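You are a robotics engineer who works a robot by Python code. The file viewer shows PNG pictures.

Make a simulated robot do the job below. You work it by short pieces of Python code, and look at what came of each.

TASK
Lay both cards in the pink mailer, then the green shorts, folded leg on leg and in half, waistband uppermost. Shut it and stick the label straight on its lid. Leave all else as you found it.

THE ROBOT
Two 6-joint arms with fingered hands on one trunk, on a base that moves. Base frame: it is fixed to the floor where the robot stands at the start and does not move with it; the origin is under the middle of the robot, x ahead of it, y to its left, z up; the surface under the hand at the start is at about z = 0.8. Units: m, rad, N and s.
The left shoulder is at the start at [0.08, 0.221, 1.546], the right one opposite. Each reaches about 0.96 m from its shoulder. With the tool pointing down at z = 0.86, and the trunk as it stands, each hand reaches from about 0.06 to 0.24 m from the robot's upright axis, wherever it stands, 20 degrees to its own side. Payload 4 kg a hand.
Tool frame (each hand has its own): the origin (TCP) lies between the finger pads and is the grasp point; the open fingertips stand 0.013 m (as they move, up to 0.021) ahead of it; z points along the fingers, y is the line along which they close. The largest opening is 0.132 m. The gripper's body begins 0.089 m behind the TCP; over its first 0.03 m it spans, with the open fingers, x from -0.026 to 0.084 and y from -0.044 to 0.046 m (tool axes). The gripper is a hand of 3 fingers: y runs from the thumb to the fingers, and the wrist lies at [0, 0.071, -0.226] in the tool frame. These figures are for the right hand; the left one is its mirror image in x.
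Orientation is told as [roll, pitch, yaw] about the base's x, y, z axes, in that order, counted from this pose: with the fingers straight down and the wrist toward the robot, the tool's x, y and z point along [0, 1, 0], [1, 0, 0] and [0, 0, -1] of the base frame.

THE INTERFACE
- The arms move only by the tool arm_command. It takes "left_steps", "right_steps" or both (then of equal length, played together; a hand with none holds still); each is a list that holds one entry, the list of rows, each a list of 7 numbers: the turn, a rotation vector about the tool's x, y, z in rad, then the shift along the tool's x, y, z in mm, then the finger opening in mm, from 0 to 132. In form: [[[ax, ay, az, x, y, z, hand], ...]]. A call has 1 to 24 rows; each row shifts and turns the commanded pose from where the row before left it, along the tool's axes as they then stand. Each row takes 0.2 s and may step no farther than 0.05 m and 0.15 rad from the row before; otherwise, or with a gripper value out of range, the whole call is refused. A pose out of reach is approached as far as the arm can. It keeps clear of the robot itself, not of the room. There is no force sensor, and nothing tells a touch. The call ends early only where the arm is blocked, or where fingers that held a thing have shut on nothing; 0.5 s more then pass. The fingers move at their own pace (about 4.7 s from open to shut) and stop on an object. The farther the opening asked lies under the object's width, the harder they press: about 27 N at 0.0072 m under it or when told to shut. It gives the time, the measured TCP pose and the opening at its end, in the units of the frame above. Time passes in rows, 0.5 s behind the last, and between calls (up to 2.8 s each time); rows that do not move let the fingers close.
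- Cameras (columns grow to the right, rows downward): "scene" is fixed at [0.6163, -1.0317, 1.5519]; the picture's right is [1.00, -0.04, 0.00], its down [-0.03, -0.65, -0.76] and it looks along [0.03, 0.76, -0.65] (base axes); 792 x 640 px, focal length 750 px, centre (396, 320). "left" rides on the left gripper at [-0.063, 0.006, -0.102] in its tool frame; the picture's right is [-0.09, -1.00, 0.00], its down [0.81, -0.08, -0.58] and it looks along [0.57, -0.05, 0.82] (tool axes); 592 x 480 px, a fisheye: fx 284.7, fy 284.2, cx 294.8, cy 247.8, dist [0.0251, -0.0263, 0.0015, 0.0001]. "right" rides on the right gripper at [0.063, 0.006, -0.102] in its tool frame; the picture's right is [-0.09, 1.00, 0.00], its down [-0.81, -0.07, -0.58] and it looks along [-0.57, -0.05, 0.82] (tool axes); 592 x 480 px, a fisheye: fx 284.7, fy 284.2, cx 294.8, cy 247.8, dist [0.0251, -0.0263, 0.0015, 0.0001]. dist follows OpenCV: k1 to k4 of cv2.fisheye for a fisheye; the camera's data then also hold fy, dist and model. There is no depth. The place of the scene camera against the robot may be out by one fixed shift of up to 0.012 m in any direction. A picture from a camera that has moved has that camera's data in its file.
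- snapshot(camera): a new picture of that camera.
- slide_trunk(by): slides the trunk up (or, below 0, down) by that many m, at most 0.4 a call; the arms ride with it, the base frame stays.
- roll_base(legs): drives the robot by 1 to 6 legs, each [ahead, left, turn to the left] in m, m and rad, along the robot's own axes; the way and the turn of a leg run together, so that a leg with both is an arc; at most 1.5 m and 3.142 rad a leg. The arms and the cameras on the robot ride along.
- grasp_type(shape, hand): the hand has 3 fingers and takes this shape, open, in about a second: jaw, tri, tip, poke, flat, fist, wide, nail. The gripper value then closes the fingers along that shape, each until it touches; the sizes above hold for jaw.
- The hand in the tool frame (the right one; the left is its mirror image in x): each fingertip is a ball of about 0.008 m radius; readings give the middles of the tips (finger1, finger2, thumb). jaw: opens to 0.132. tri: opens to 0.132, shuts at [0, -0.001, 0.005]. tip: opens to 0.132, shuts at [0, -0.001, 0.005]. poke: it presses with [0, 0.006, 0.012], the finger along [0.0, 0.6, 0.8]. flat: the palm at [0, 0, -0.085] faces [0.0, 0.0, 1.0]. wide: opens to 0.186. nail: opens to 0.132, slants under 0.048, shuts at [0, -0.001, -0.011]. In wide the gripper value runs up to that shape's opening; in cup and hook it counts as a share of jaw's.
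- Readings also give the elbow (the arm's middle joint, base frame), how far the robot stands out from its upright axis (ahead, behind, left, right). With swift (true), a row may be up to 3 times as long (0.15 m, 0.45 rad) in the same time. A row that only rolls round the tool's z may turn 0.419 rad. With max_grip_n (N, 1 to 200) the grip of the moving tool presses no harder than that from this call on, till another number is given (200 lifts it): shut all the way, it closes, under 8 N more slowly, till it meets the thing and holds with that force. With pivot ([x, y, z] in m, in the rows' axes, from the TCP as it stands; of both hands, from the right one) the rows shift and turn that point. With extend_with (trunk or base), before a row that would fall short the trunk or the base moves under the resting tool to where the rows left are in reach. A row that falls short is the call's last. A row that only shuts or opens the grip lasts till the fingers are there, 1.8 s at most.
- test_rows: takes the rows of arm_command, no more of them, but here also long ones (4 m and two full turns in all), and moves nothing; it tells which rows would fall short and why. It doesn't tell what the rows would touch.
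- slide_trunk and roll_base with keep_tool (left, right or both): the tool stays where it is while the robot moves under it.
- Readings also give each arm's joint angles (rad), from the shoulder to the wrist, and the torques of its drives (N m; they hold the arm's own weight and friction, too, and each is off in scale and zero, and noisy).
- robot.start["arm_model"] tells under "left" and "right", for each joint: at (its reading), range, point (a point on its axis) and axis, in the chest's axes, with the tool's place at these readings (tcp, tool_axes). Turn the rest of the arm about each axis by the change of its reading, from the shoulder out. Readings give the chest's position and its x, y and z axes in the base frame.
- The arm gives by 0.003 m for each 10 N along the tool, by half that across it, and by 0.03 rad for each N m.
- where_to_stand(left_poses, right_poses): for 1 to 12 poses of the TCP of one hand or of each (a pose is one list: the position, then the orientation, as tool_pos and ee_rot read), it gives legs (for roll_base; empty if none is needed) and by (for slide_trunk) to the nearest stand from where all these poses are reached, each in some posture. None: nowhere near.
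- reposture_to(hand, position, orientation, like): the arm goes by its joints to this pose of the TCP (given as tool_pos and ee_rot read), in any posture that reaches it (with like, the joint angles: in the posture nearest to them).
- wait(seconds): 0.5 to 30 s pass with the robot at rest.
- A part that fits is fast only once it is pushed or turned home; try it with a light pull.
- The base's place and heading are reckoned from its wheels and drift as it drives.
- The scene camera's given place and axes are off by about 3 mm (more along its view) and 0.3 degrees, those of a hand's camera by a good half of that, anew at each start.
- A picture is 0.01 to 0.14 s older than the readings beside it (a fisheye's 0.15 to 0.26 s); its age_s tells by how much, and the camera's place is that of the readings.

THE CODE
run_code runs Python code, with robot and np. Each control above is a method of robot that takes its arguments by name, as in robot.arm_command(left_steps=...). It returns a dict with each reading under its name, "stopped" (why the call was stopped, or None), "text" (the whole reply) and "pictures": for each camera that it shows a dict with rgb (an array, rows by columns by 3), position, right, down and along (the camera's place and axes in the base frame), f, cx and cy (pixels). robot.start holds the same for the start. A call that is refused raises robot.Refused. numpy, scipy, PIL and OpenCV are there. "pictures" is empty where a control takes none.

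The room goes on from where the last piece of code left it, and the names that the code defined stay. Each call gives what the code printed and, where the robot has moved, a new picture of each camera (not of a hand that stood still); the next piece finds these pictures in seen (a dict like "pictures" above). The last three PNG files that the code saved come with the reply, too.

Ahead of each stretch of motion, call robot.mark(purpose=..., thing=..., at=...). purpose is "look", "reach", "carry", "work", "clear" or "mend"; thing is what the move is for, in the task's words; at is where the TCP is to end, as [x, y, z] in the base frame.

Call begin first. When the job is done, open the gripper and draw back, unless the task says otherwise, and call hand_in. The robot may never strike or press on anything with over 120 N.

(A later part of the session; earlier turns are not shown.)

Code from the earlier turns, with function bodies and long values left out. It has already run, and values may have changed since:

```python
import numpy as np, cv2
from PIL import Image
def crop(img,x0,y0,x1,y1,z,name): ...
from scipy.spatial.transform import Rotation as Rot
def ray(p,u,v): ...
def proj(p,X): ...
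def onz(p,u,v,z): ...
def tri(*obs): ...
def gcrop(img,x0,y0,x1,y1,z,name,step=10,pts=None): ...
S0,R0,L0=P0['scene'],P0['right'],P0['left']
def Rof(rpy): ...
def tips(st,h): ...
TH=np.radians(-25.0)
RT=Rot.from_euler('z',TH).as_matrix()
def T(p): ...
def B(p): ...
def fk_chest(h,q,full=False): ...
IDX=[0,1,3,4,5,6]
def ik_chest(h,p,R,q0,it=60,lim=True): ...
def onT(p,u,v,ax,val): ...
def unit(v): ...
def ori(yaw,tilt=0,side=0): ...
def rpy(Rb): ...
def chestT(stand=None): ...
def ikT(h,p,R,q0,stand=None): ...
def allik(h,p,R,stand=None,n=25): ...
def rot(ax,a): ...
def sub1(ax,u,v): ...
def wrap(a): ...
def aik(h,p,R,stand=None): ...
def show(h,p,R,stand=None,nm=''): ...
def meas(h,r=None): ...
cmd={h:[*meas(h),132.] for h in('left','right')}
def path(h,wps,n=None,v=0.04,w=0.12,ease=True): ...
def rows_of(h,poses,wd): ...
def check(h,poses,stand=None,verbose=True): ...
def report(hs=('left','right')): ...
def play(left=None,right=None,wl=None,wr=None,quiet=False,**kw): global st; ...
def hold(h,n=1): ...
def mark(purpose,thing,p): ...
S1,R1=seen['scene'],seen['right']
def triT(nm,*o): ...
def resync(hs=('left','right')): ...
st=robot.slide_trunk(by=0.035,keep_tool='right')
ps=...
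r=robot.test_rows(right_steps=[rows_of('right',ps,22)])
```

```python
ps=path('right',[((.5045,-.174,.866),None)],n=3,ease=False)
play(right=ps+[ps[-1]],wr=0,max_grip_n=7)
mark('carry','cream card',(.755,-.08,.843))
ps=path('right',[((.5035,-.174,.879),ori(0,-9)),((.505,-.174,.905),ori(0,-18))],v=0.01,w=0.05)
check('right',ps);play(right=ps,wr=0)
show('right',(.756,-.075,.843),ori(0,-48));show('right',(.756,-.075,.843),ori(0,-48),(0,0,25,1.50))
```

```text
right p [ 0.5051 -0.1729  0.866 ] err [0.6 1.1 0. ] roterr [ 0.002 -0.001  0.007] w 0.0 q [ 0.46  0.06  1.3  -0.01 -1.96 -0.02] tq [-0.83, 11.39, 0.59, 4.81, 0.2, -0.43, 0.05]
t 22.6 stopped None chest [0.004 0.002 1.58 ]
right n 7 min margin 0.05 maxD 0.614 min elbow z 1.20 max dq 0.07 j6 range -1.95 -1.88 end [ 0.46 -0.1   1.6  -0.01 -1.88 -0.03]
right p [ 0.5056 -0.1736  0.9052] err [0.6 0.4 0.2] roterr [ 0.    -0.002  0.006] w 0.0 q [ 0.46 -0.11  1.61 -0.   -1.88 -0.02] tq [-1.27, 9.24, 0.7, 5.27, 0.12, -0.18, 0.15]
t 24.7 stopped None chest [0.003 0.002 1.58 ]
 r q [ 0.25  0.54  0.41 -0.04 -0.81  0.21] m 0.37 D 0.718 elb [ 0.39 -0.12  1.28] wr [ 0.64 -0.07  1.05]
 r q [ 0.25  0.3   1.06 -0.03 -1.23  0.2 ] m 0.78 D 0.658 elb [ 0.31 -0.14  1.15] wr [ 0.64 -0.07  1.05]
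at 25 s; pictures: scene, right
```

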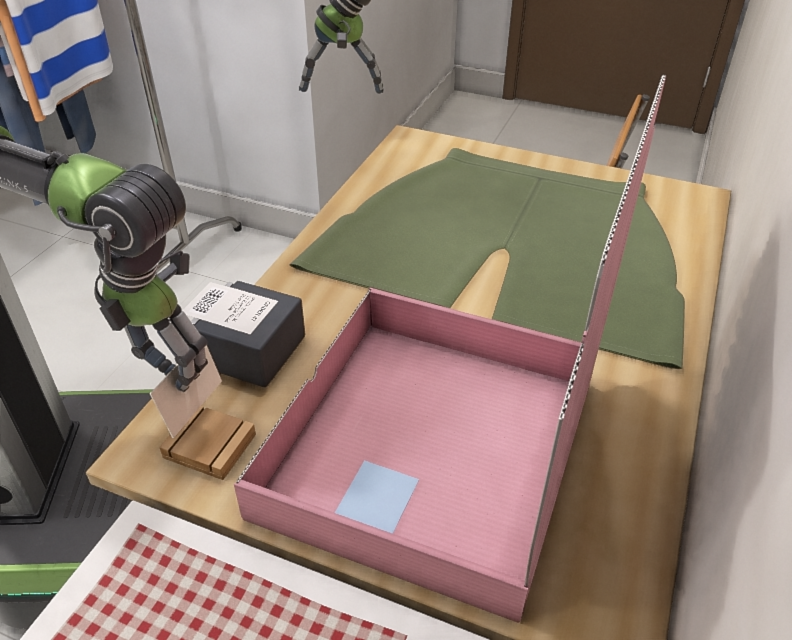

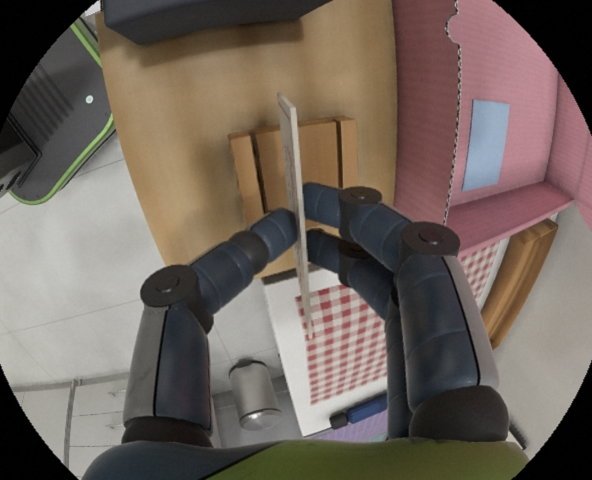

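```python
ps=path('right',[((.55,-.16,.942),ori(0,-32)),((.67,-.10,.93),ori(0,-44)),((.745,-.077,.875),ori(0,-47)),((.754,-.076,.843),ori(0,-47))],v=0.03,w=0.1)
check('right',ps)
r=robot.test_rows(right_steps=[rows_of('right',ps,0)]);print(r['text'])
if 'fall short' not in r['text']:
    play(right=ps,wr=0)
    mark('clear','cream card',(.70,-.07,.93))
    play(right=hold('right',1),wr=22)
    ps=path('right',[((.734,-.076,.856),None),((.70,-.07,.93),ori(0,-45))],v=0.025);check('right',ps);play(right=ps,wr=22)
```

```text
right n 14 min margin 0.14 maxD 0.717 min elbow z 1.20 max dq 0.21 j6 range -1.87 -0.84 end [ 0.25  0.53  0.43 -0.03 -0.84  0.21]
every row is in reach
right fingertips at the last pose, as now bent (base frame): [[0.665, -0.381, 0.846], [0.654, -0.403, 0.845], [0.649, -0.387, 0.836]]
right p [ 0.7553 -0.0762  0.8422] err [ 1.3 -0.2 -0.8] roterr [ 0.003 -0.007  0.005] w 0.0 q [ 0.25  0.51  0.48 -0.03 -0.86  0.22] tq [-0.71, 18.82, 0.5, 4.31, 0.11, 0.32, 0.11]
t 28.2 stopped None chest [0.004 0.002 1.58 ]
right p [ 0.7541 -0.0767  0.8431] err [ 0.1 -0.7  0.1] roterr [ 0.005 -0.007  0.005] w 0.0224 q [ 0.25  0.49  0.51 -0.03 -0.88  0.21] tq [-0.37, 18.32, 0.75, 4.89, 0.1, 0.11, -0.05]
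t 30.2 stopped None chest [0.004 0.002 1.58 ]
right n 7 min margin 0.54 maxD 0.709 min elbow z 1.22 max dq 0.18 j6 range -1.37 -0.91 end [ 0.21  0.17  1.29 -0.02 -1.37  0.22]
right p [ 0.7004 -0.0707  0.9317] err [ 0.4 -0.7  1.7] roterr [ 0.    -0.009  0.004] w 0.0224 q [ 0.22  0.16  1.31 -0.02 -1.38  0.23] tq [-0.87, 13.44, 0.95, 6.34, 0.0, 0.09, 0.12]
t 32.2 stopped None chest [0.004 0.002 1.58 ]
at 32 s; pictures: scene, right
```

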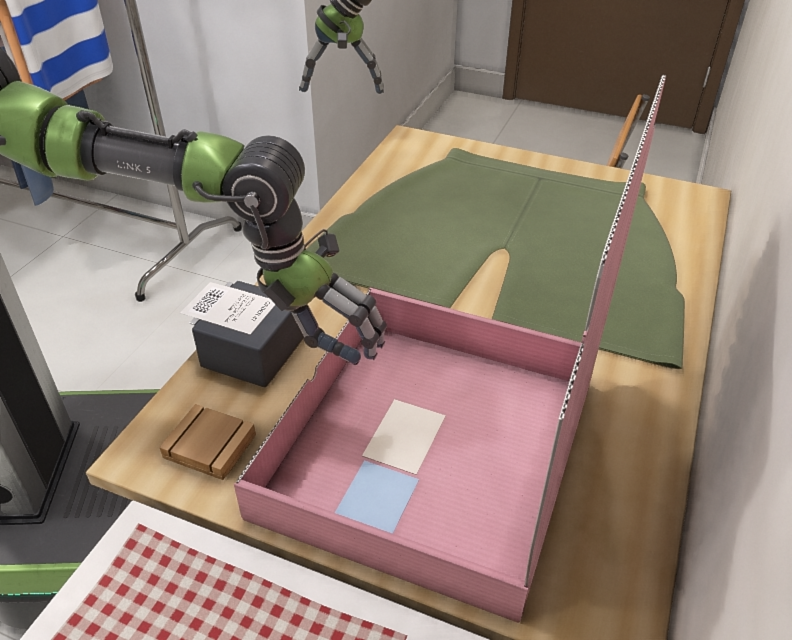

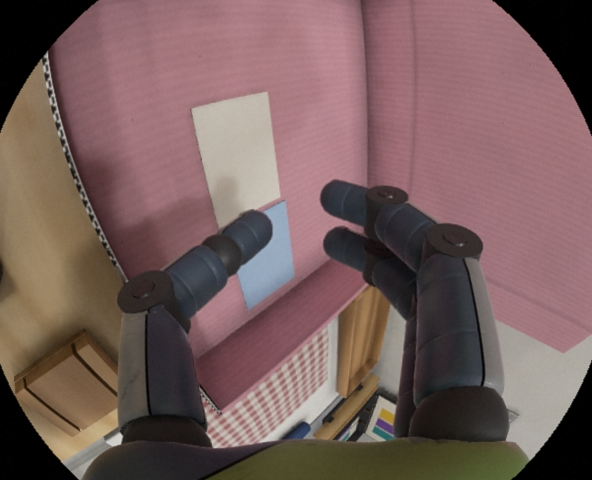

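```python
def projN(p,X):
    d=X-p['position'];x,y,z=d@p['right'],d@p['down'],d@p['along']
    if p.get('model')=='fisheye':
        r=np.hypot(x,y)+1e-12;th=np.arctan2(r,z);k=p['dist']
        rd=th*(1+k[0]*th**2+k[1]*th**4+k[2]*th**6+k[3]*th**8);rd=np.where(th>1.4,9,rd)
        return p['cx']+p['f']*rd*x/r,p['cy']+p['fy']*rd*y/r
    return p['cx']+p['f']*x/z,p['cy']+p['f']*y/z
def ortho(p,z,a0,a1,b0,b1,name,res=0.0008,grid=0.05,pts=None):
    """top view, +a up, +b left"""
    aa=np.arange(a1,a0,-res);bb=np.arange(b1,b0,-res);Bb,Aa=np.meshgrid(bb,aa)
    X=np.stack([Aa,Bb,np.full_like(Aa,z)],-1)@RT.T;u,v=projN(p,X)
    im=cv2.remap(np.asarray(p['rgb']).astype(np.uint8),u.astype(np.float32),v.astype(np.float32),cv2.INTER_CUBIC);ov=im.copy()
    for a in np.arange(np.ceil(a0/grid)*grid,a1,grid):
        y=int(round((a1-a)/res));cv2.line(ov,(0,y),(im.shape[1],y),(0,0,255),1);cv2.putText(im,'%.2f'%a,(2,y-2),0,.4,(255,0,0),1);cv2.putText(ov,'%.2f'%a,(2,y-2),0,.4,(255,0,0),1)
    for b in np.arange(np.ceil(b0/grid)*grid,b1,grid):
        x=int(round((b1-b)/res));cv2.line(ov,(x,0),(x,im.shape[0]),(0,0,255),1);cv2.putText(im,'%.2f'%b,(x+2,12),0,.4,(255,0,0),1);cv2.putText(ov,'%.2f'%b,(x+2,12),0,.4,(255,0,0),1)
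    out=cv2.addWeighted(im,.75,ov,.25,0)
    for q in (pts or []): cv2.circle(out,(int((b1-q[1])/res),int((a1-q[0])/res)),4,(255,0,0),1)
    if name: Image.fromarray(out).save(name)
    return out
ortho(S0,0.803,0.38,1.15,0.08,0.78,'a.png',res=0.00075)
ortho(L0,0.803,0.40,0.65,0.45,0.76,'b.png',res=0.0005)
gcrop(S0['rgb'],280,235,380,300,9,'c.png')
```

```text
at 32 s; pictures: a.png, b.png, c.png
```

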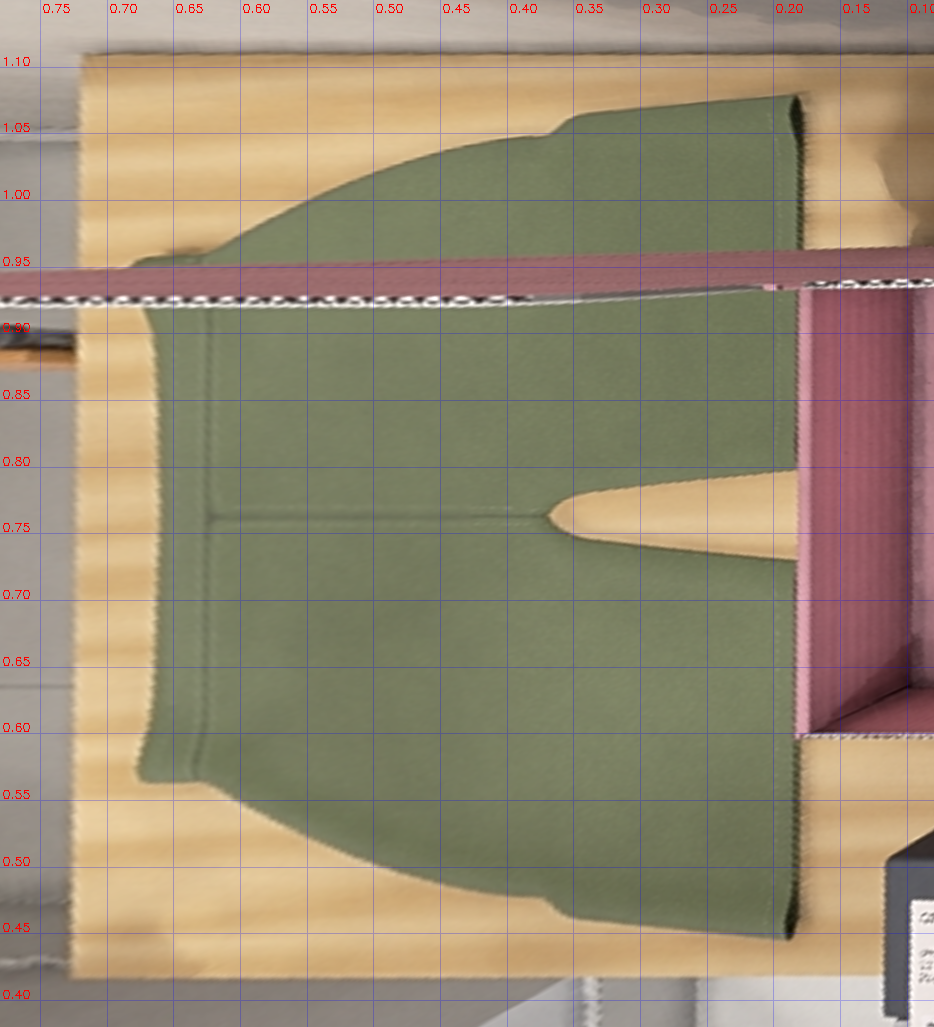

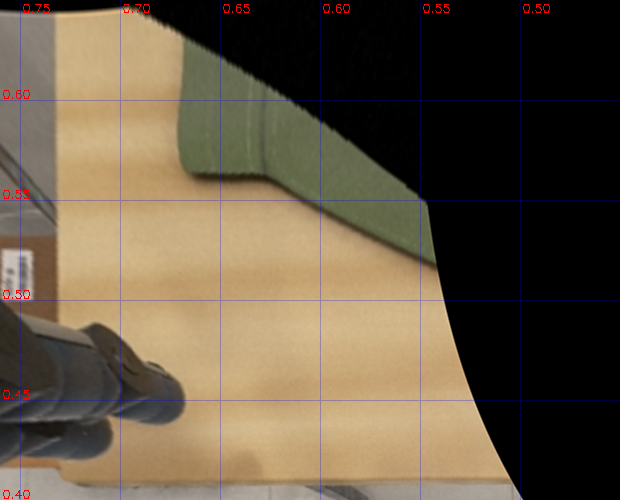

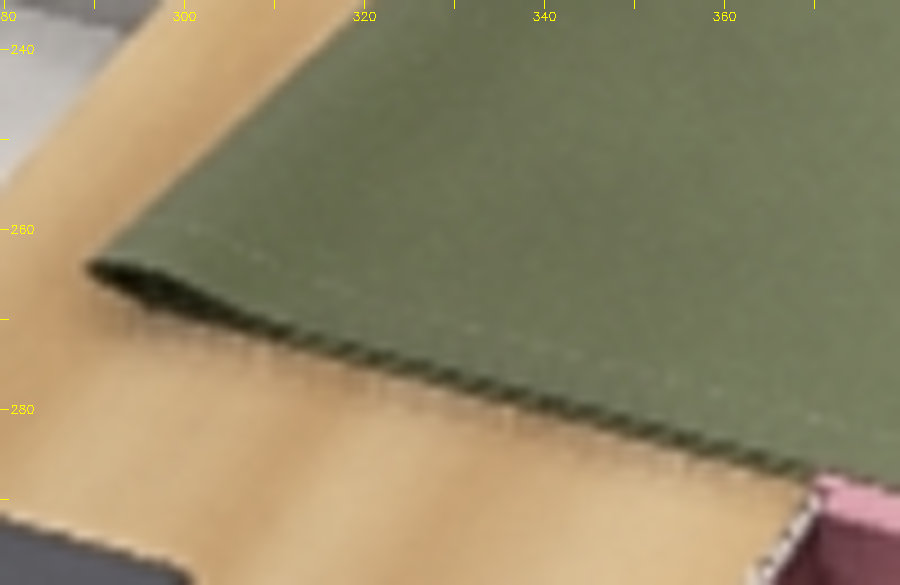

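```python
gcrop(S0['rgb'],660,60,792,260,5,'a.png')
for sd in[(.28,.38,0,1.36),(.28,.38,0,1.40),(.26,.38,0,1.33)]:
    print(sd)
    for yw in(160,170):
        show('right',(1.052,.225,.812),ori(yw),sd,'hem %d'%yw);show('left',(.93,.645,.812),ori(-yw),sd,'waist')
    show('right',(.86,.225,1.06),ori(165),sd,'apex');show('left',(.86,.645,.95),ori(-165),sd,'apex')
    s2=(sd[0]-.18,)+sd[1:]
    show('right',(.68,.225,1.06),ori(165),s2,'apex');
    for t in(0,20):
        show('right',(.47,.225,.825),ori(165,t),s2,'end%d'%t);show('left',(.59,.645,.825),ori(-165,t),s2,'end')
```

```text
(0.28, 0.38, 0, 1.36)
hem 160 r q [-0.14  0.81  0.6  -0.43 -0.82 -2.45] m 0.55 D 0.707 elb [0.66 0.2  1.13] wr [0.99 0.25 1.04]
waist l q [ 0.04  0.33  1.41 -0.22 -1.08 -2.79] m 0.21 D 0.596 elb [0.52 0.61 1.02] wr [0.86 0.62 1.04]
hem 170 r q [-0.13  0.78  0.66 -0.27 -0.78 -2.71] m 0.29 D 0.703 elb [0.65 0.2  1.12] wr [0.98 0.24 1.04]
waist l q [ 0.06  0.32  1.42 -0.08 -1.05 -3.02] m -0.01 D 0.594 elb [0.52 0.61 1.02] wr [0.86 0.63 1.04]
apex r q [-0.19  0.45  2.03 -0.3  -1.82 -2.86] m 0.14 D 0.443 elb [0.56 0.2  1.04] wr [0.79 0.24 1.29]
apex l q [ 0.06  0.25  1.94 -0.13 -1.51 -2.98] m 0.02 D 0.468 elb [0.49 0.61 1.01] wr [0.79 0.63 1.18]
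apex r q [-0.19  0.45  2.03 -0.3  -1.82 -2.86] m 0.14 D 0.443 elb [0.38 0.2  1.04] wr [0.61 0.24 1.29]
end0 r q [-0.37 -0.39  2.22 -0.41 -1.26 -2.5 ] m 0.35 D 0.388 elb [0.08 0.12 1.  ] wr [0.4  0.24 1.05]
end l q [ 0.08 -0.1   1.97 -0.13 -1.19 -2.95] m 0.05 D 0.460 elb [0.19 0.6  0.98] wr [0.52 0.63 1.05]
end20 r q [-0.61 -0.55  2.21 -0.88 -1.03 -2.05] m 0.36 D 0.392 elb [0.05 0.07 1.02] wr [0.33 0.26 1.01]
end l q [ 0.03 -0.3   2.05 -0.31 -0.73 -2.79] m 0.21 D 0.439 elb [0.11 0.6  0.99] wr [0.45 0.61 1.01]
(0.28, 0.38, 0, 1.4)
hem 160 r q [-0.14  0.94  0.21 -0.57 -0.6  -2.27] m 0.18 D 0.726 elb [0.69 0.21 1.21] wr [0.99 0.25 1.04]
waist l q [ 0.04  0.33  1.29 -0.24 -0.96 -2.76] m 0.24 D 0.619 elb [0.52 0.61 1.06] wr [0.86 0.62 1.04]
hem 170 r q [-0.13  0.94  0.21 -0.4  -0.51 -2.56] m 0.18 D 0.722 elb [0.69 0.2  1.21] wr [0.98 0.24 1.04]
waist l q [ 0.06  0.32  1.3  -0.09 -0.93 -3.  ] m -0.00 D 0.617 elb [0.52 0.61 1.06] wr [0.86 0.63 1.04]
apex r q [-0.19  0.37  2.   -0.29 -1.72 -2.83] m 0.17 D 0.452 elb [0.53 0.19 1.07] wr [0.79 0.24 1.29]
apex l q [ 0.06  0.2   1.88 -0.13 -1.4  -2.96] m 0.04 D 0.485 elb [0.48 0.61 1.04] wr [0.79 0.63 1.18]
apex r q [-0.19  0.37  2.   -0.29 -1.72 -2.83] m 0.17 D 0.452 elb [0.35 0.19 1.07] wr [0.61 0.24 1.29]
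end0 r q [-0.37 -0.4   2.11 -0.43 -1.15 -2.45] m 0.46 D 0.421 elb [0.08 0.12 1.04] wr [0.4  0.24 1.05]
end l q [ 0.08 -0.11  1.87 -0.14 -1.08 -2.93] m 0.07 D 0.488 elb [0.18 0.6  1.02] wr [0.52 0.63 1.05]
end20 r q [-0.61 -0.54  2.09 -0.94 -0.96 -1.95] m 0.48 D 0.428 elb [0.05 0.07 1.06] wr [0.33 0.26 1.01]
end l q [ 0.03 -0.3   1.93 -0.36 -0.62 -2.73] m 0.27 D 0.471 elb [0.11 0.6  1.03] wr [0.45 0.61 1.01]
(0.26, 0.38, 0, 1.33)
hem 160 r q [-0.14  0.89  0.53 -0.42 -0.83 -2.46] m 0.49 D 0.712 elb [0.66 0.2  1.13] wr [0.99 0.25 1.04]
waist l q [ 0.04  0.39  1.4  -0.22 -1.13 -2.81] m 0.20 D 0.598 elb [0.52 0.61 1.  ] wr [0.86 0.62 1.04]
hem 170 r q [-0.12  0.86  0.6  -0.26 -0.8  -2.72] m 0.28 D 0.708 elb [0.65 0.2  1.11] wr [0.98 0.24 1.04]
waist l q [ 0.06  0.38  1.41 -0.08 -1.1  -3.02] m -0.02 D 0.595 elb [0.52 0.61 1.  ] wr [0.86 0.63 1.04]
apex r q [-0.18  0.54  1.98 -0.29 -1.86 -2.88] m 0.13 D 0.459 elb [0.57 0.2  1.03] wr [0.79 0.24 1.29]
apex l q [ 0.06  0.34  1.92 -0.13 -1.57 -2.98] m 0.02 D 0.476 elb [0.5  0.61 0.99] wr [0.79 0.63 1.18]
apex r q [-0.18  0.54  1.98 -0.29 -1.86 -2.88] m 0.13 D 0.459 elb [0.39 0.2  1.03] wr [0.61 0.24 1.29]
end0 r q [-0.34 -0.32  2.25 -0.38 -1.35 -2.57] m 0.31 D 0.377 elb [0.09 0.13 0.96] wr [0.4  0.24 1.05]
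end l q [ 0.07 -0.03  1.99 -0.13 -1.28 -2.96] m 0.04 D 0.456 elb [0.19 0.6  0.95] wr [0.52 0.63 1.05]
end20 r q [-0.55 -0.5   2.27 -0.8  -1.06 -2.19] m 0.30 D 0.374 elb [0.04 0.08 0.98] wr [0.33 0.26 1.01]
end l q [ 0.02 -0.24  2.08 -0.28 -0.83 -2.83] m 0.17 D 0.429 elb [0.11 0.6  0.96] wr [0.45 0.61 1.01]
at 32 s; pictures: a.png
```

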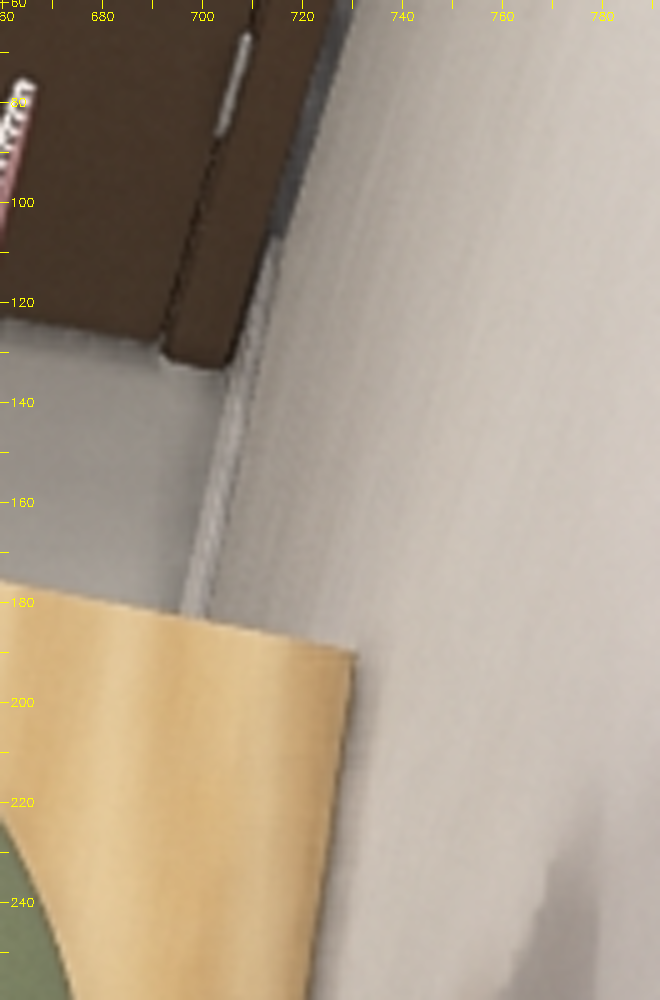

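```python
print('wall',onT(S0,696,180,2,0),onT(S0,702,181,2,.10),onT(S0,702,181,2,.15),onT(S0,713,107,1,onT(S0,706,133,2,0)[1]))
def toolray(pic,r,h,u,v,x):
    o,d=ray(pic,u,v);R=Rof(r[h+'_ee_rot']);o=R.T@(o-r[h+'_tool_pos']);d=R.T@d;return o+d*(x-o[0])/d[0]
Rn=seen['right']
for nm,uv,x in[('th0',(166,287),.013),('th22',(143,292),.013),('th30',(139,292),.013),('th132',(114,303),.013),('f0',(428,237),.024),('f22',(455,241),.024),('f30',(463,242),.024),('f132',(499,247),.024),('f22 dip',(388,195),.022),('f22 tip',(338,198),.012),('th22 tip',(252,229),0),('th22 outer',(118,340),.005)]:
    print(nm,toolray(Rn,st,'right',*uv,x))
def ypath(h,p0,p1,y0,y1,t0,t1,n,s0=0,s1=0,lift=0):
    sp=np.ones(n);sp[[0,-1]]=.4;sp[[1,-2]]=.8;u=np.cumsum(sp)/sp.sum()
    return [(np.array(p0)*(1-x)+np.array(p1)*x+[0,0,lift*np.sin(np.pi*x)],ori(y0+(y1-y0)*x,t0+(t1-t0)*x,s0+(s1-s0)*x)) for x in u]
def r2t(x,y,z): return T([x,y,z])
resync(('left',));print(cmd['left'][0],Rot.from_matrix(ori(25).T@cmd['left'][1]).as_rotvec())
pr=ypath('right',cmd['right'][0],r2t(.60,-.15,.96),0,185,-45,0,24);check('right',pr)
pl=ypath('left',cmd['left'][0],r2t(.56,.265,.96),25,-135,0,0,24);check('left',pl)
for h,ps in(('right',pr),('left',pl)):
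    print(np.array([aik(h,*x)[0][0][0][IDX] for x in ps[::3]]).round(2))
    print(np.abs(np.array([np.linalg.norm(r[:3]) for r in rows_of(h,ps,40)])).max())
```

```text
wall [1.0985 2.2391 0.    ] [1.1134 2.0523 0.1   ] [1.1093 1.9584 0.15  ] [1.0953 2.6782 0.122 ]
th0 [ 0.013  -0.0356 -0.0475]
th22 [ 0.013  -0.0429 -0.0493]
th30 [ 0.013  -0.0443 -0.0493]
th132 [ 0.013  -0.0516 -0.0539]
f0 [ 0.024   0.0347 -0.0484]
f22 [ 0.024   0.0412 -0.051 ]
f30 [ 0.024   0.0432 -0.0516]
f132 [ 0.024   0.0526 -0.055 ]
f22 dip [ 0.022   0.0327 -0.0197]
f22 tip [0.012  0.0186 0.001 ]
th22 tip [ 0.     -0.0186  0.0023]
th22 outer [ 0.005  -0.0511 -0.0613]
[0.3476 0.6024 0.9334] [ 0.004  0.    -0.   ]
right n 24 min margin 0.40 maxD 0.655 min elbow z 1.22 max dq 0.15 j6 range -1.61 -0.99 end [-0.21  0.23  1.35 -0.42 -0.99 -2.46]
left n 24 min margin 0.17 maxD 0.721 min elbow z 1.21 max dq 0.17 j6 range -1.84 -0.95 end [ 0.05  0.09  1.52 -0.24 -0.95 -2.77]
[[ 0.22  0.17  1.29 -0.01 -1.39  0.16]
 [ 0.25  0.21  1.28 -0.01 -1.51 -0.27]
 [ 0.23  0.29  1.21 -0.08 -1.59 -0.68]
 [ 0.16  0.36  1.12 -0.2  -1.6  -1.05]
 [ 0.07  0.41  1.08 -0.33 -1.54 -1.37]
 [-0.03  0.4   1.1  -0.44 -1.44 -1.68]
 [-0.12  0.35  1.18 -0.5  -1.28 -1.98]
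 [-0.19  0.26  1.3  -0.47 -1.08 -2.31]]
0.1483413894207924
[[ 0.3   0.82  0.26 -0.22 -1.75 -0.31]
 [ 0.23  0.63  0.63 -0.41 -1.84 -0.62]
 [ 0.17  0.51  0.86 -0.56 -1.79 -0.95]
 [ 0.11  0.41  1.04 -0.66 -1.67 -1.25]
 [ 0.07  0.31  1.2  -0.7  -1.51 -1.54]
 [ 0.04  0.22  1.33 -0.67 -1.32 -1.84]
 [ 0.03  0.15  1.43 -0.56 -1.14 -2.18]
 [ 0.04  0.1   1.5  -0.35 -0.99 -2.58]]
0.1246663751424525
at 32 s; pictures: none, as the robot has not moved
```

```python
pr=ypath('right',cmd['right'][0],r2t(.60,-.15,.96),0,185,-45,0,24)
pl=ypath('left',cmd['left'][0],r2t(.56,.265,.96),25,-135,0,0,24)
# draw the nearly straight left arm in a little sooner
p0=cmd['left'][0];p1=r2t(.56,.265,.96)
pl=[(p0+(p1-p0)*min(1,(i+1)/14),R) for i,(p,R) in enumerate(pl)]
check('left',pl)
r=robot.test_rows(left_steps=[rows_of('left',pl,48)],right_steps=[rows_of('right',pr,44)]);print(r['text'])
def odo():
    x,y,h=st['robot x, y, heading'];p=T([x,y,0]);return p[0],p[1],np.degrees(h-TH)
def leg_to(a,b,hd):
    a0,b0,h0=odo();th=np.radians(hd-h0);d=rot([0,0,1],-np.radians(h0))[:2,:2]@[a-a0,b-b0]
    V=np.eye(2) if abs(th)<1e-4 else np.array([[np.sin(th),-(1-np.cos(th))],[1-np.cos(th),np.sin(th)]])/th
    v=np.linalg.solve(V,d);return [float(v[0]),float(v[1]),float(th)]
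if 'fall short' not in r['text']:
    mark('reach','green shorts',(1.048,.225,.812))
    play(left=pl,right=pr,wl=48,wr=44)
    lg=leg_to(.11,.38,0);print(lg)
    st=robot.roll_base(legs=[lg]);print(odo(),st['stopped']);resync();report()
```

```text
left n 24 min margin 0.11 maxD 0.718 min elbow z 1.21 max dq 0.15 j6 range -1.89 -0.95 end [ 0.05  0.09  1.52 -0.24 -0.95 -2.77]
every row is in reach
left fingertips at the last pose, as now bent (base frame): [[0.483, 0.251, 0.957], [0.492, 0.228, 0.957], [0.628, 0.29, 0.958]]
right fingertips at the last pose, as now bent (base frame): [[0.581, -0.156, 0.955], [0.588, -0.133, 0.955], [0.62, -0.157, 0.956]]
left p [0.3929 0.4753 0.9617] err [-2.6 -1.5  1.7] roterr [0.002 0.002 0.   ] w 0.0478 q [ 0.05  0.07  1.55 -0.23 -0.96 -2.77] tq [-0.03, 11.43, 1.17, 9.7, -0.26, 0.55, -0.03]
right p [0.6084 0.1179 0.9608] err [1.2 0.2 0.8] roterr [-0.005 -0.     0.006] w 0.0437 q [-0.21  0.22  1.35 -0.42 -1.   -2.46] tq [-1.21, 16.08, 0.4, 6.56, -0.3, 0.4, 0.06]
t 38.4 stopped None chest [0.003 0.002 1.58 ]
[0.19551810218005825, 0.3497798861753534, -0.4413323129985824]
(np.float64(0.1179752788330387), np.float64(0.3766474393703836), np.float64(0.07633591180918993)) None
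left p [0.6697 0.6369 0.963 ] err [0. 0. 0.] roterr [0. 0. 0.] w 0.0478 q [ 0.05  0.07  1.55 -0.23 -0.96 -2.77] tq [0.9, 12.53, 1.16, 9.32, -0.21, 0.68, -0.06]
right p [0.7135 0.2221 0.961 ] err [0. 0. 0.] roterr [0. 0. 0.] w 0.0437 q [-0.21  0.22  1.35 -0.42 -1.   -2.46] tq [-1.38, 16.15, 0.37, 6.55, -0.26, 0.38, 0.08]
t 41.1 stopped None chest [0.116 0.372 1.58 ]
at 41 s; pictures: scene, right, left
```

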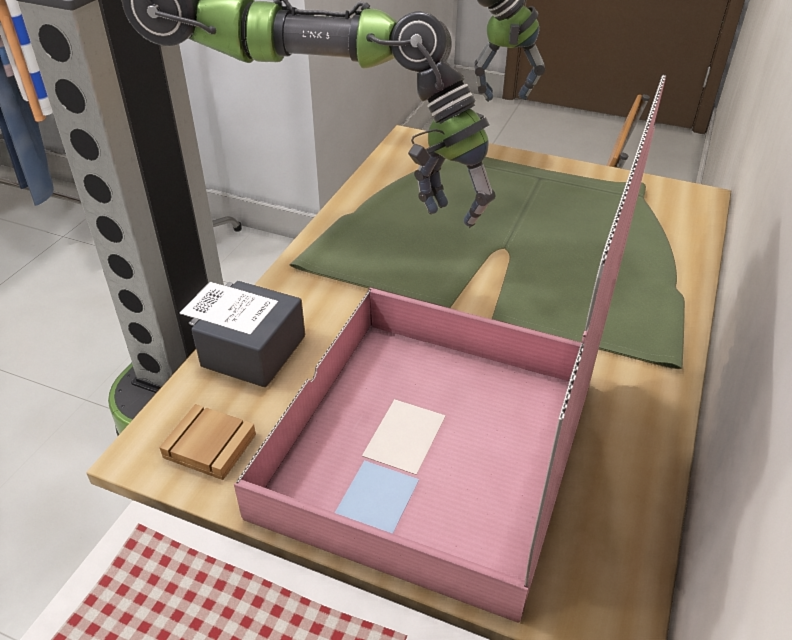

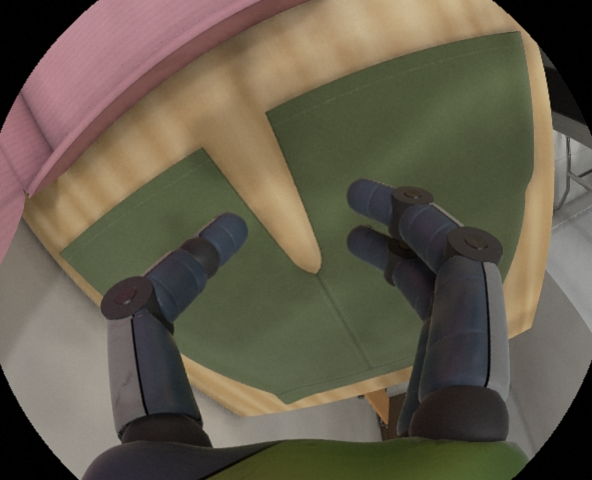

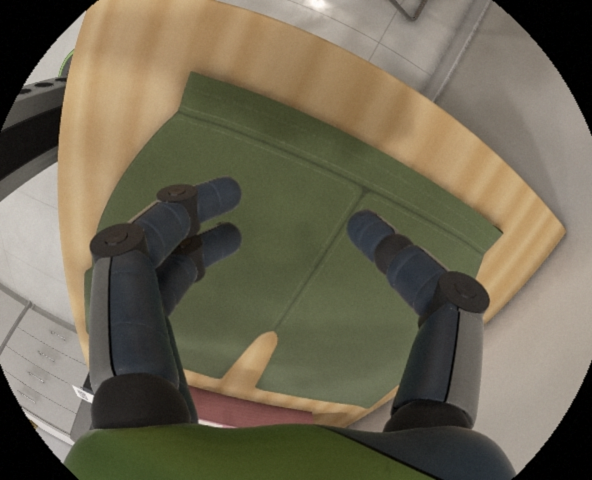

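```python
S2,R2,L2=seen['scene'],seen['right'],seen['left']
ortho(R2,0.802,0.38,1.15,0.08,0.78,'a.png',res=0.00075)
ortho(L2,0.802,0.38,1.15,0.08,0.78,'b.png',res=0.00075)
triT('crotch',(R2,317,274),(L2,274,331))
triT('tab far left',(R2,243,416),(L2,566,233))
triT('waist far',(R2,287,403),(L2,502,232))
triT('hem in near',(R2,266,112),(L2,221,379))
triT('hem in far',(R2,202,148),(L2,257,387))
triT('hem far',(R2,60,254),(L2,367,407))
print('column',onT(S2,160,100,1,.377-.08),onT(S2,178,260,1,.377-.08),onT(S2,215,270,1,.377+.08))
pl=[proj(S2,t) for t in tips(st,'left')]+[proj(S2,t) for t in tips(st,'right')]
gcrop(S2['rgb'],400,50,560,240,5,'c.png',pts=pl)
```

```text
crotch [0.7586 0.3763 0.8024] [0.0002, 0.0002]
tab far left [1.1037 0.7345 0.7998] [0.0008, 0.0008]
waist far [0.9454 0.6658 0.8148] [0.0007, 0.0007]
hem in near [0.7246 0.1853 0.8031] [0.0005, 0.0005]
hem in far [0.7972 0.1863 0.8005] [0.0018, 0.0018]
hem far [1.0693 0.187  0.8077] [0.0033, 0.0033]
column [0.1558 0.297  0.9955] [0.113  0.297  0.6443] [0.0704 0.457  0.4948]
at 41 s; pictures: a.png, b.png, c.png
```

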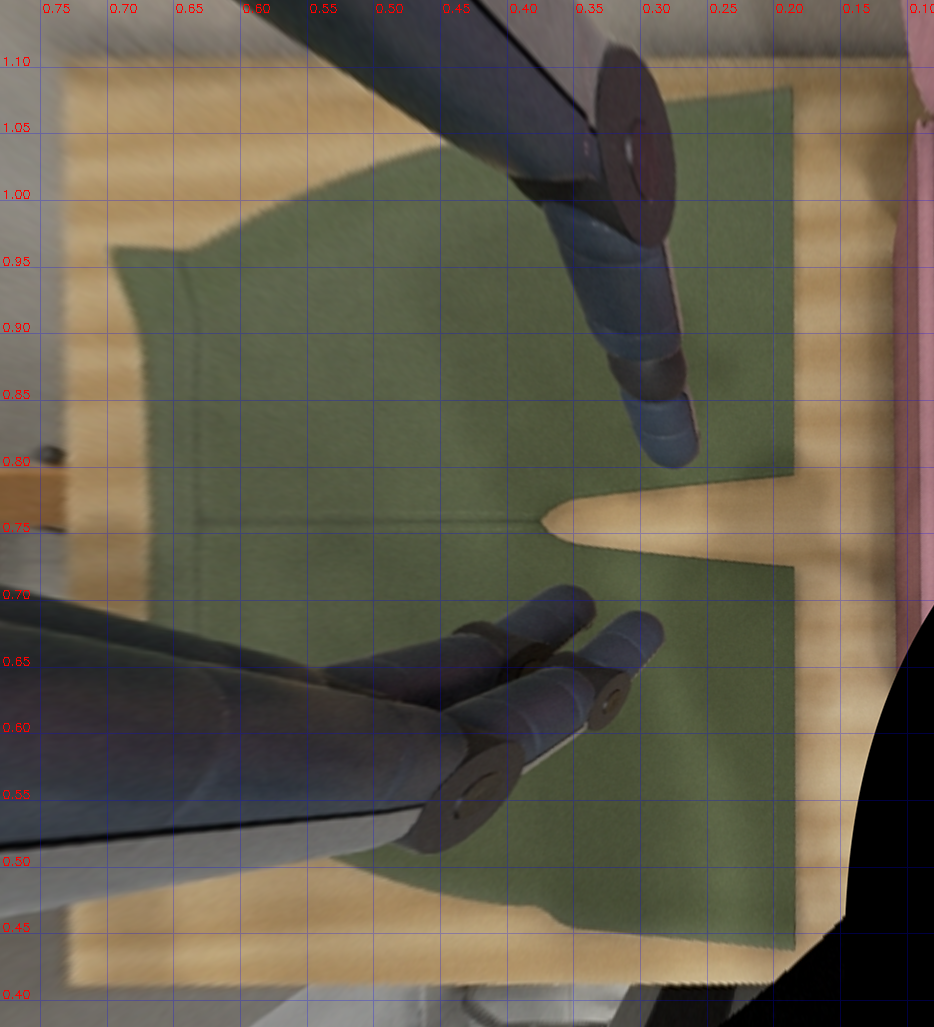

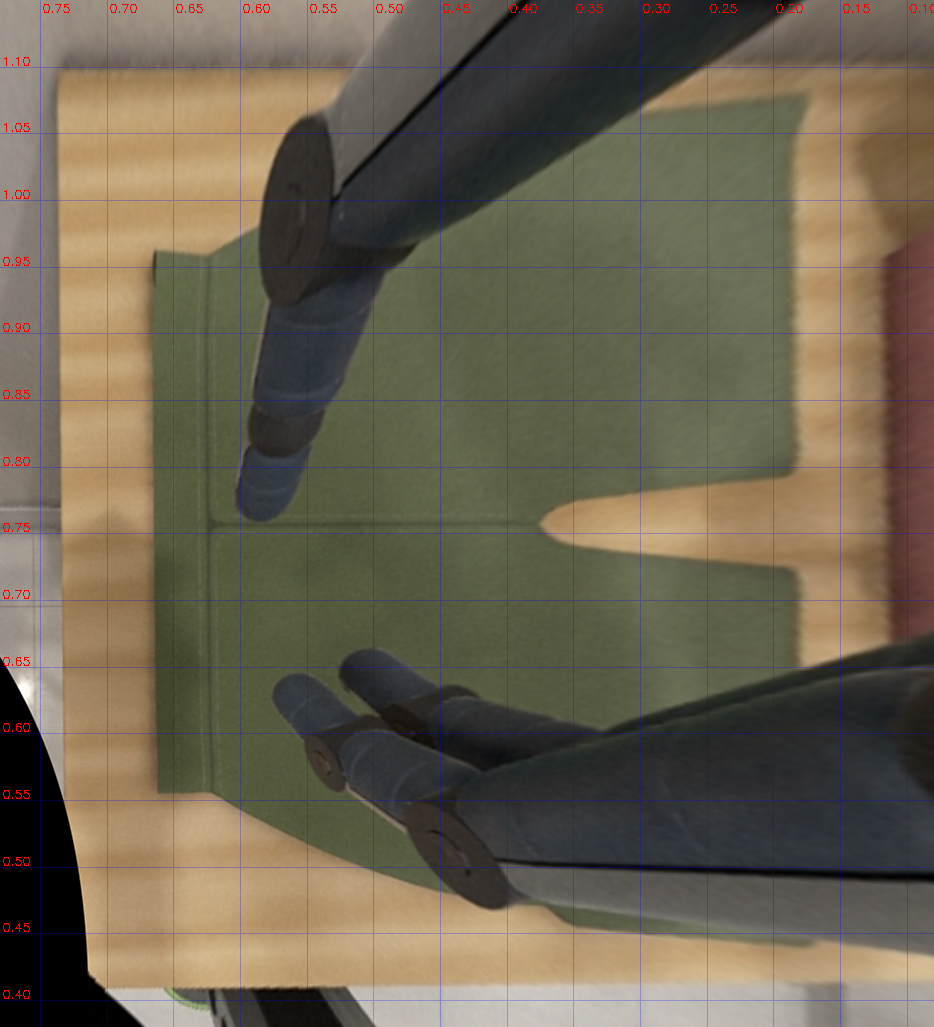

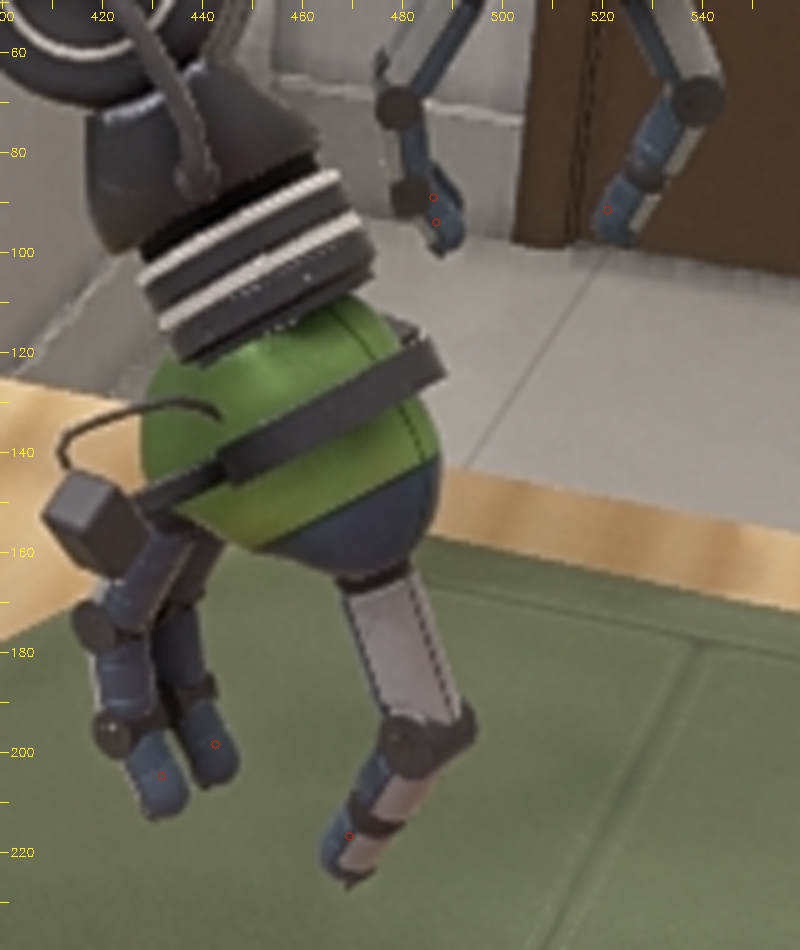

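```python
st=robot.roll_base(legs=[leg_to(.275,.38,0)]);print(odo(),st['stopped']);resync()
if not st['stopped']:
    st=robot.slide_trunk(by=-0.22,keep_tool='both');report();resync()
    pr=path('right',[((.98,.228,.92),ori(168)),((1.03,.228,.862),ori(173))],n=9)
    pl=path('left',[((.90,.636,.92),ori(-162)),((.93,.636,.862),ori(-163))],n=9)
    check('right',pr);check('left',pl)
    r=robot.test_rows(left_steps=[rows_of('left',pl,48)],right_steps=[rows_of('right',pr,44)]);print(r['text'][:300])
    if 'fall short' not in r['text']: play(left=pl,right=pr,wl=48,wr=44)
```

```text
(np.float64(0.2710235704296453), np.float64(0.3766264784525474), np.float64(0.1336316913222723)) None
left p [0.8296 0.6418 0.9624] err [-1.  -0.2  1.6] roterr [0.002 0.    0.   ] w 0.0478 q [ 0.05  0.22  2.03 -0.19 -1.57 -2.91] tq [0.23, 14.1, 1.12, 8.71, -0.21, 0.54, -0.11]
right p [0.8732 0.2268 0.9609] err [-1.2 -0.1  1.6] roterr [ 0.001 -0.002  0.   ] w 0.0437 q [-0.21  0.34  1.85 -0.35 -1.57 -2.69] tq [-0.46, 17.72, 0.74, 6.04, -0.14, 0.26, 0.0]
t 47.0 stopped None chest [0.276 0.378 1.361]
right n 9 min margin 0.16 maxD 0.672 min elbow z 1.03 max dq 0.14 j6 range -1.55 -0.98 end [-0.13  0.7   0.95 -0.19 -0.98 -2.84]
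left n 9 min margin 0.10 maxD 0.580 min elbow z 1.01 max dq 0.08 j6 range -1.55 -1.19 end [ 0.03  0.37  1.49 -0.18 -1.19 -2.87]
every row is in reach
left fingertips at the last pose, as now bent (base frame): [[1.082, 0.2, 0.856], [1.078, 0.176, 0.856], [1.144, 0.179, 0.857]]
right fingertips at the last pose, as now bent (base frame): [[0.998, -0.223, 0.856], [1.011, -0.203, 0.856], [1.056, -0.245, 0.857]]
left p [0.9292 0.6364 0.8609] err [-0.8  0.4 -1.1] roterr [-0.004 -0.004 -0.   ] w 0.0478 q [ 0.03  0.36  1.51 -0.18 -1.2  -2.87] tq [0.23, 16.98, 1.08, 9.09, -0.24, 0.71, -0.04]
right p [1.0299 0.2281 0.8613] err [-0.1  0.1 -0.7] roterr [-0.     0.004  0.002] w 0.0437 q [-0.13  0.68  0.99 -0.2  -0.99 -2.84] tq [-0.39, 23.96, 0.86, 6.17, -0.03, 0.52, 0.0]
t 49.3 stopped None chest [0.277 0.378 1.361]
at 49 s; pictures: scene, right, left
```

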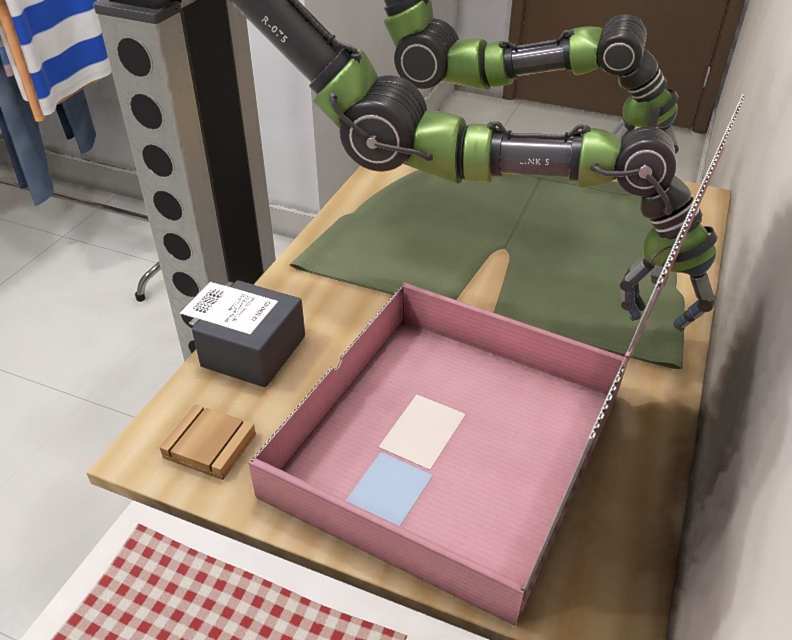

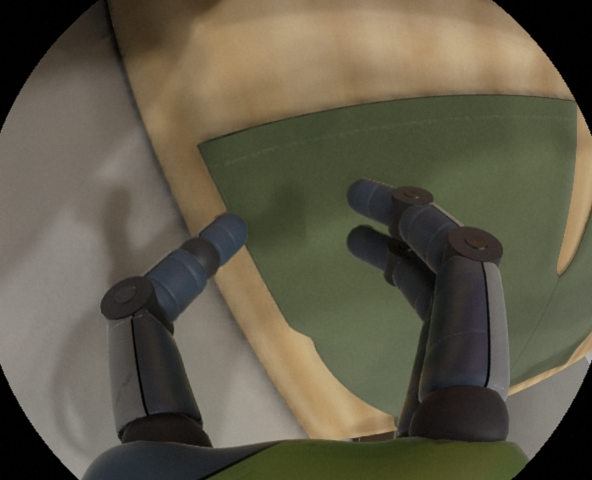

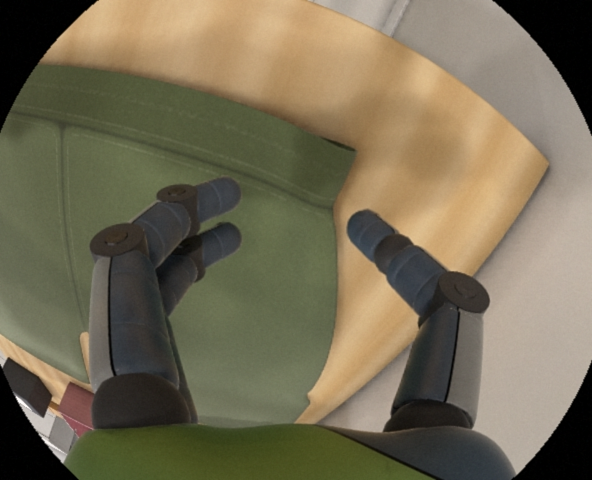

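```python
S3,R3,L3=seen['scene'],seen['right'],seen['left']
gcrop(S3['rgb'],580,80,760,380,4,'a.png')
bx=[onT(S3,*uv,2,.867) for uv in [(251,461),(404,284),(628,358),(524,591)]]
print(np.array(bx));d=bx[3]-bx[0];print('yaw',np.degrees(np.arctan2(d[1],d[0])),np.mean(bx,0))
def onplane(p,u,v,p0,n):
    o,d=ray(p,u,v);o=T(o);d=T(d);return o+d*((np.array(p0)-o)@n)/(d@n)
ub=unit(bx[1]-bx[0])
print('lid top left',onplane(S3,743,96,bx[1],ub),'lid fold right',onplane(S3,594,438,bx[0],ub))
for h in('right',):
    p,R=meas(h);print('camera',p+R@[.063,.006,-.102],'wrist',p+R@[0,.071,-.226])
ortho(R3,0.805,0.93,1.15,0.10,0.40,'b.png',res=0.0004,grid=.02)
ortho(L3,0.81,0.83,1.05,0.50,0.75,'c.png',res=0.0004,grid=.02)
triT('hem far',(R2,60,254),(R3,197,145));triT('waist far',(L2,502,232),(L3,356,150));triT('waist far2',(L2,484,254),(L3,334,207));triT('table far corner',(L2,566,233),(L3,549,164))
```

```text
[[ 0.6333 -0.2352  0.867 ]
 [ 0.6726  0.1359  0.867 ]
 [ 1.0044  0.1024  0.867 ]
 [ 0.9646 -0.2721  0.867 ]]
yaw -6.351667275315664 [ 0.8187 -0.0673  0.867 ]
lid top left [1.0416 0.0968 1.2385] lid fold right [ 0.9915 -0.2731  1.1109]
camera [1.0162 0.1668 0.9636] wrist [0.9595 0.2378 1.0873]
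hem far [1.0799 0.1891 0.8051] [0.0015, 0.0015]
waist far [0.954  0.6665 0.8063] [0.0016, 0.0016]
waist far2 [0.9607 0.6258 0.8001] [0.0016, 0.0016]
table far corner [1.092  0.7344 0.8081] [0.0012, 0.0012]
at 49 s; pictures: a.png, b.png, c.png
```

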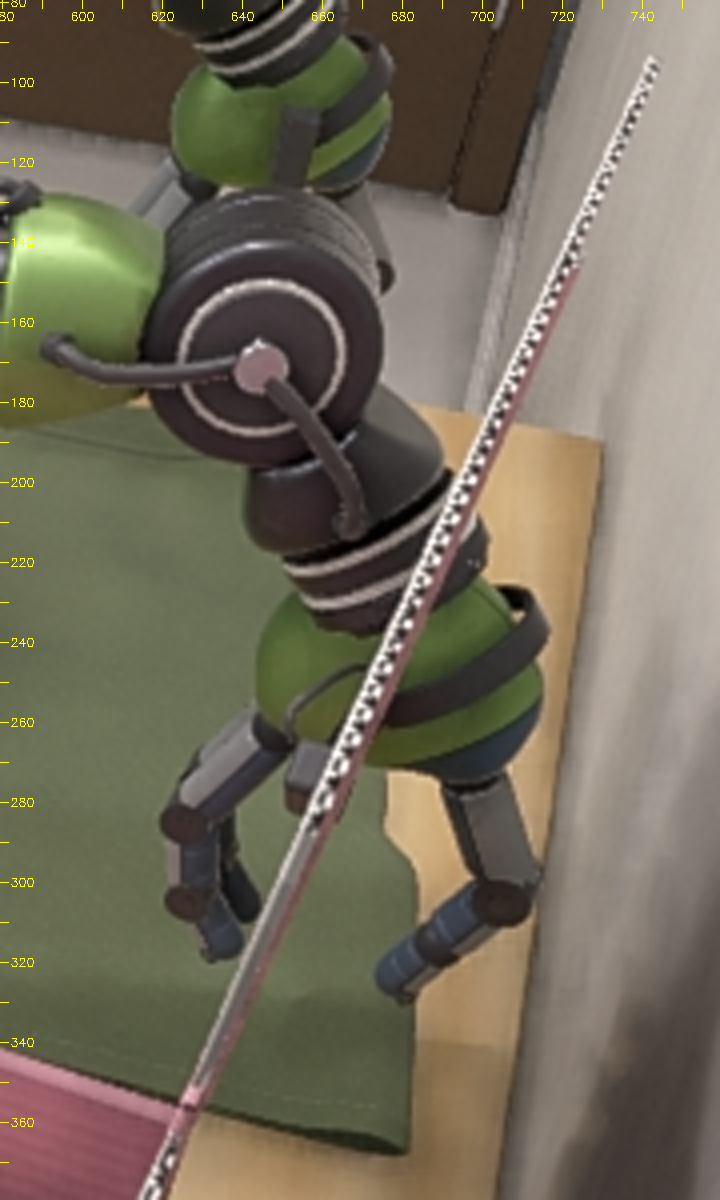

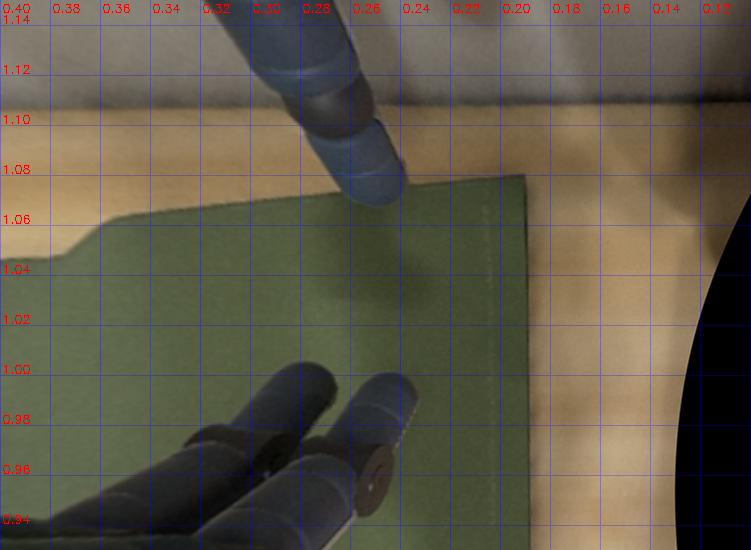

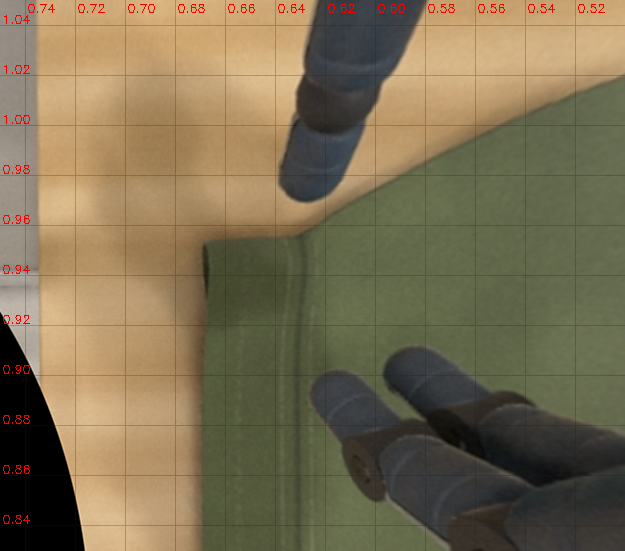

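```python
def joints(h,r=None):
    r=r or st;pt,Rt,pts,axs=fk_chest(h,r[h+'_joint angles'],True);C=np.array(r['chest axes']).T
    return np.array([T(C@p+r['chest position']) for p in pts]),np.array([T(C@a) for a in axs])
J,A=joints('right');print(J,A)
def online(p,u,v,p0,ax):
    o,d=ray(p,u,v);o=T(o);d=T(d);M=np.array([ax,-d]).T;t=np.linalg.lstsq(M,o-p0,rcond=None)[0];return t[0],p0+t[0]*ax,np.linalg.norm(p0+t[0]*ax-o-t[1]*d)
off=np.array([.004,-.004,0])
print('hub',online(S3,645,171,J[5]+off,A[5]));print('elbow hub',online(S3,371,143,J[3]+off,A[3]))
pl=[proj(S3,B(J[5]+off+A[5]*t)) for t in(-.06,-.03,0,.03,.06,.09,.12)]
p,R=meas('right');pl+=[proj(S3,B(p+off+R@[.063,.006,-.102]))]
gcrop(S3['rgb'],560,100,760,340,4.5,'a.png',pts=pl)
gcrop(S1['rgb'],20,130,240,410,4,'b.png')
```

```text
[[0.3522 0.1574 1.4648]
 [0.3521 0.1573 1.3612]
 [0.4223 0.1666 1.2738]
 [0.6153 0.1923 1.0936]
 [0.7269 0.2071 1.0663]
 [0.9563 0.2377 1.0885]
 [1.001  0.232  1.0349]] [[-0.0005 -0.0004 -1.    ]
 [ 0.1321 -0.9913  0.0005]
 [ 0.      0.      0.    ]
 [ 0.1321 -0.9913  0.0005]
 [ 0.9867  0.1315  0.0955]
 [ 0.1107 -0.9741  0.1973]
 [ 0.6385 -0.0823 -0.7652]]
hub (np.float64(0.06482045405555295), array([0.9675, 0.1705, 1.1013]), np.float64(0.0010731382604505161))
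elbow hub (np.float64(0.06459279581931916), array([0.6278, 0.1243, 1.0937]), np.float64(0.0021889255705761367))
at 49 s; pictures: a.png, b.png
```

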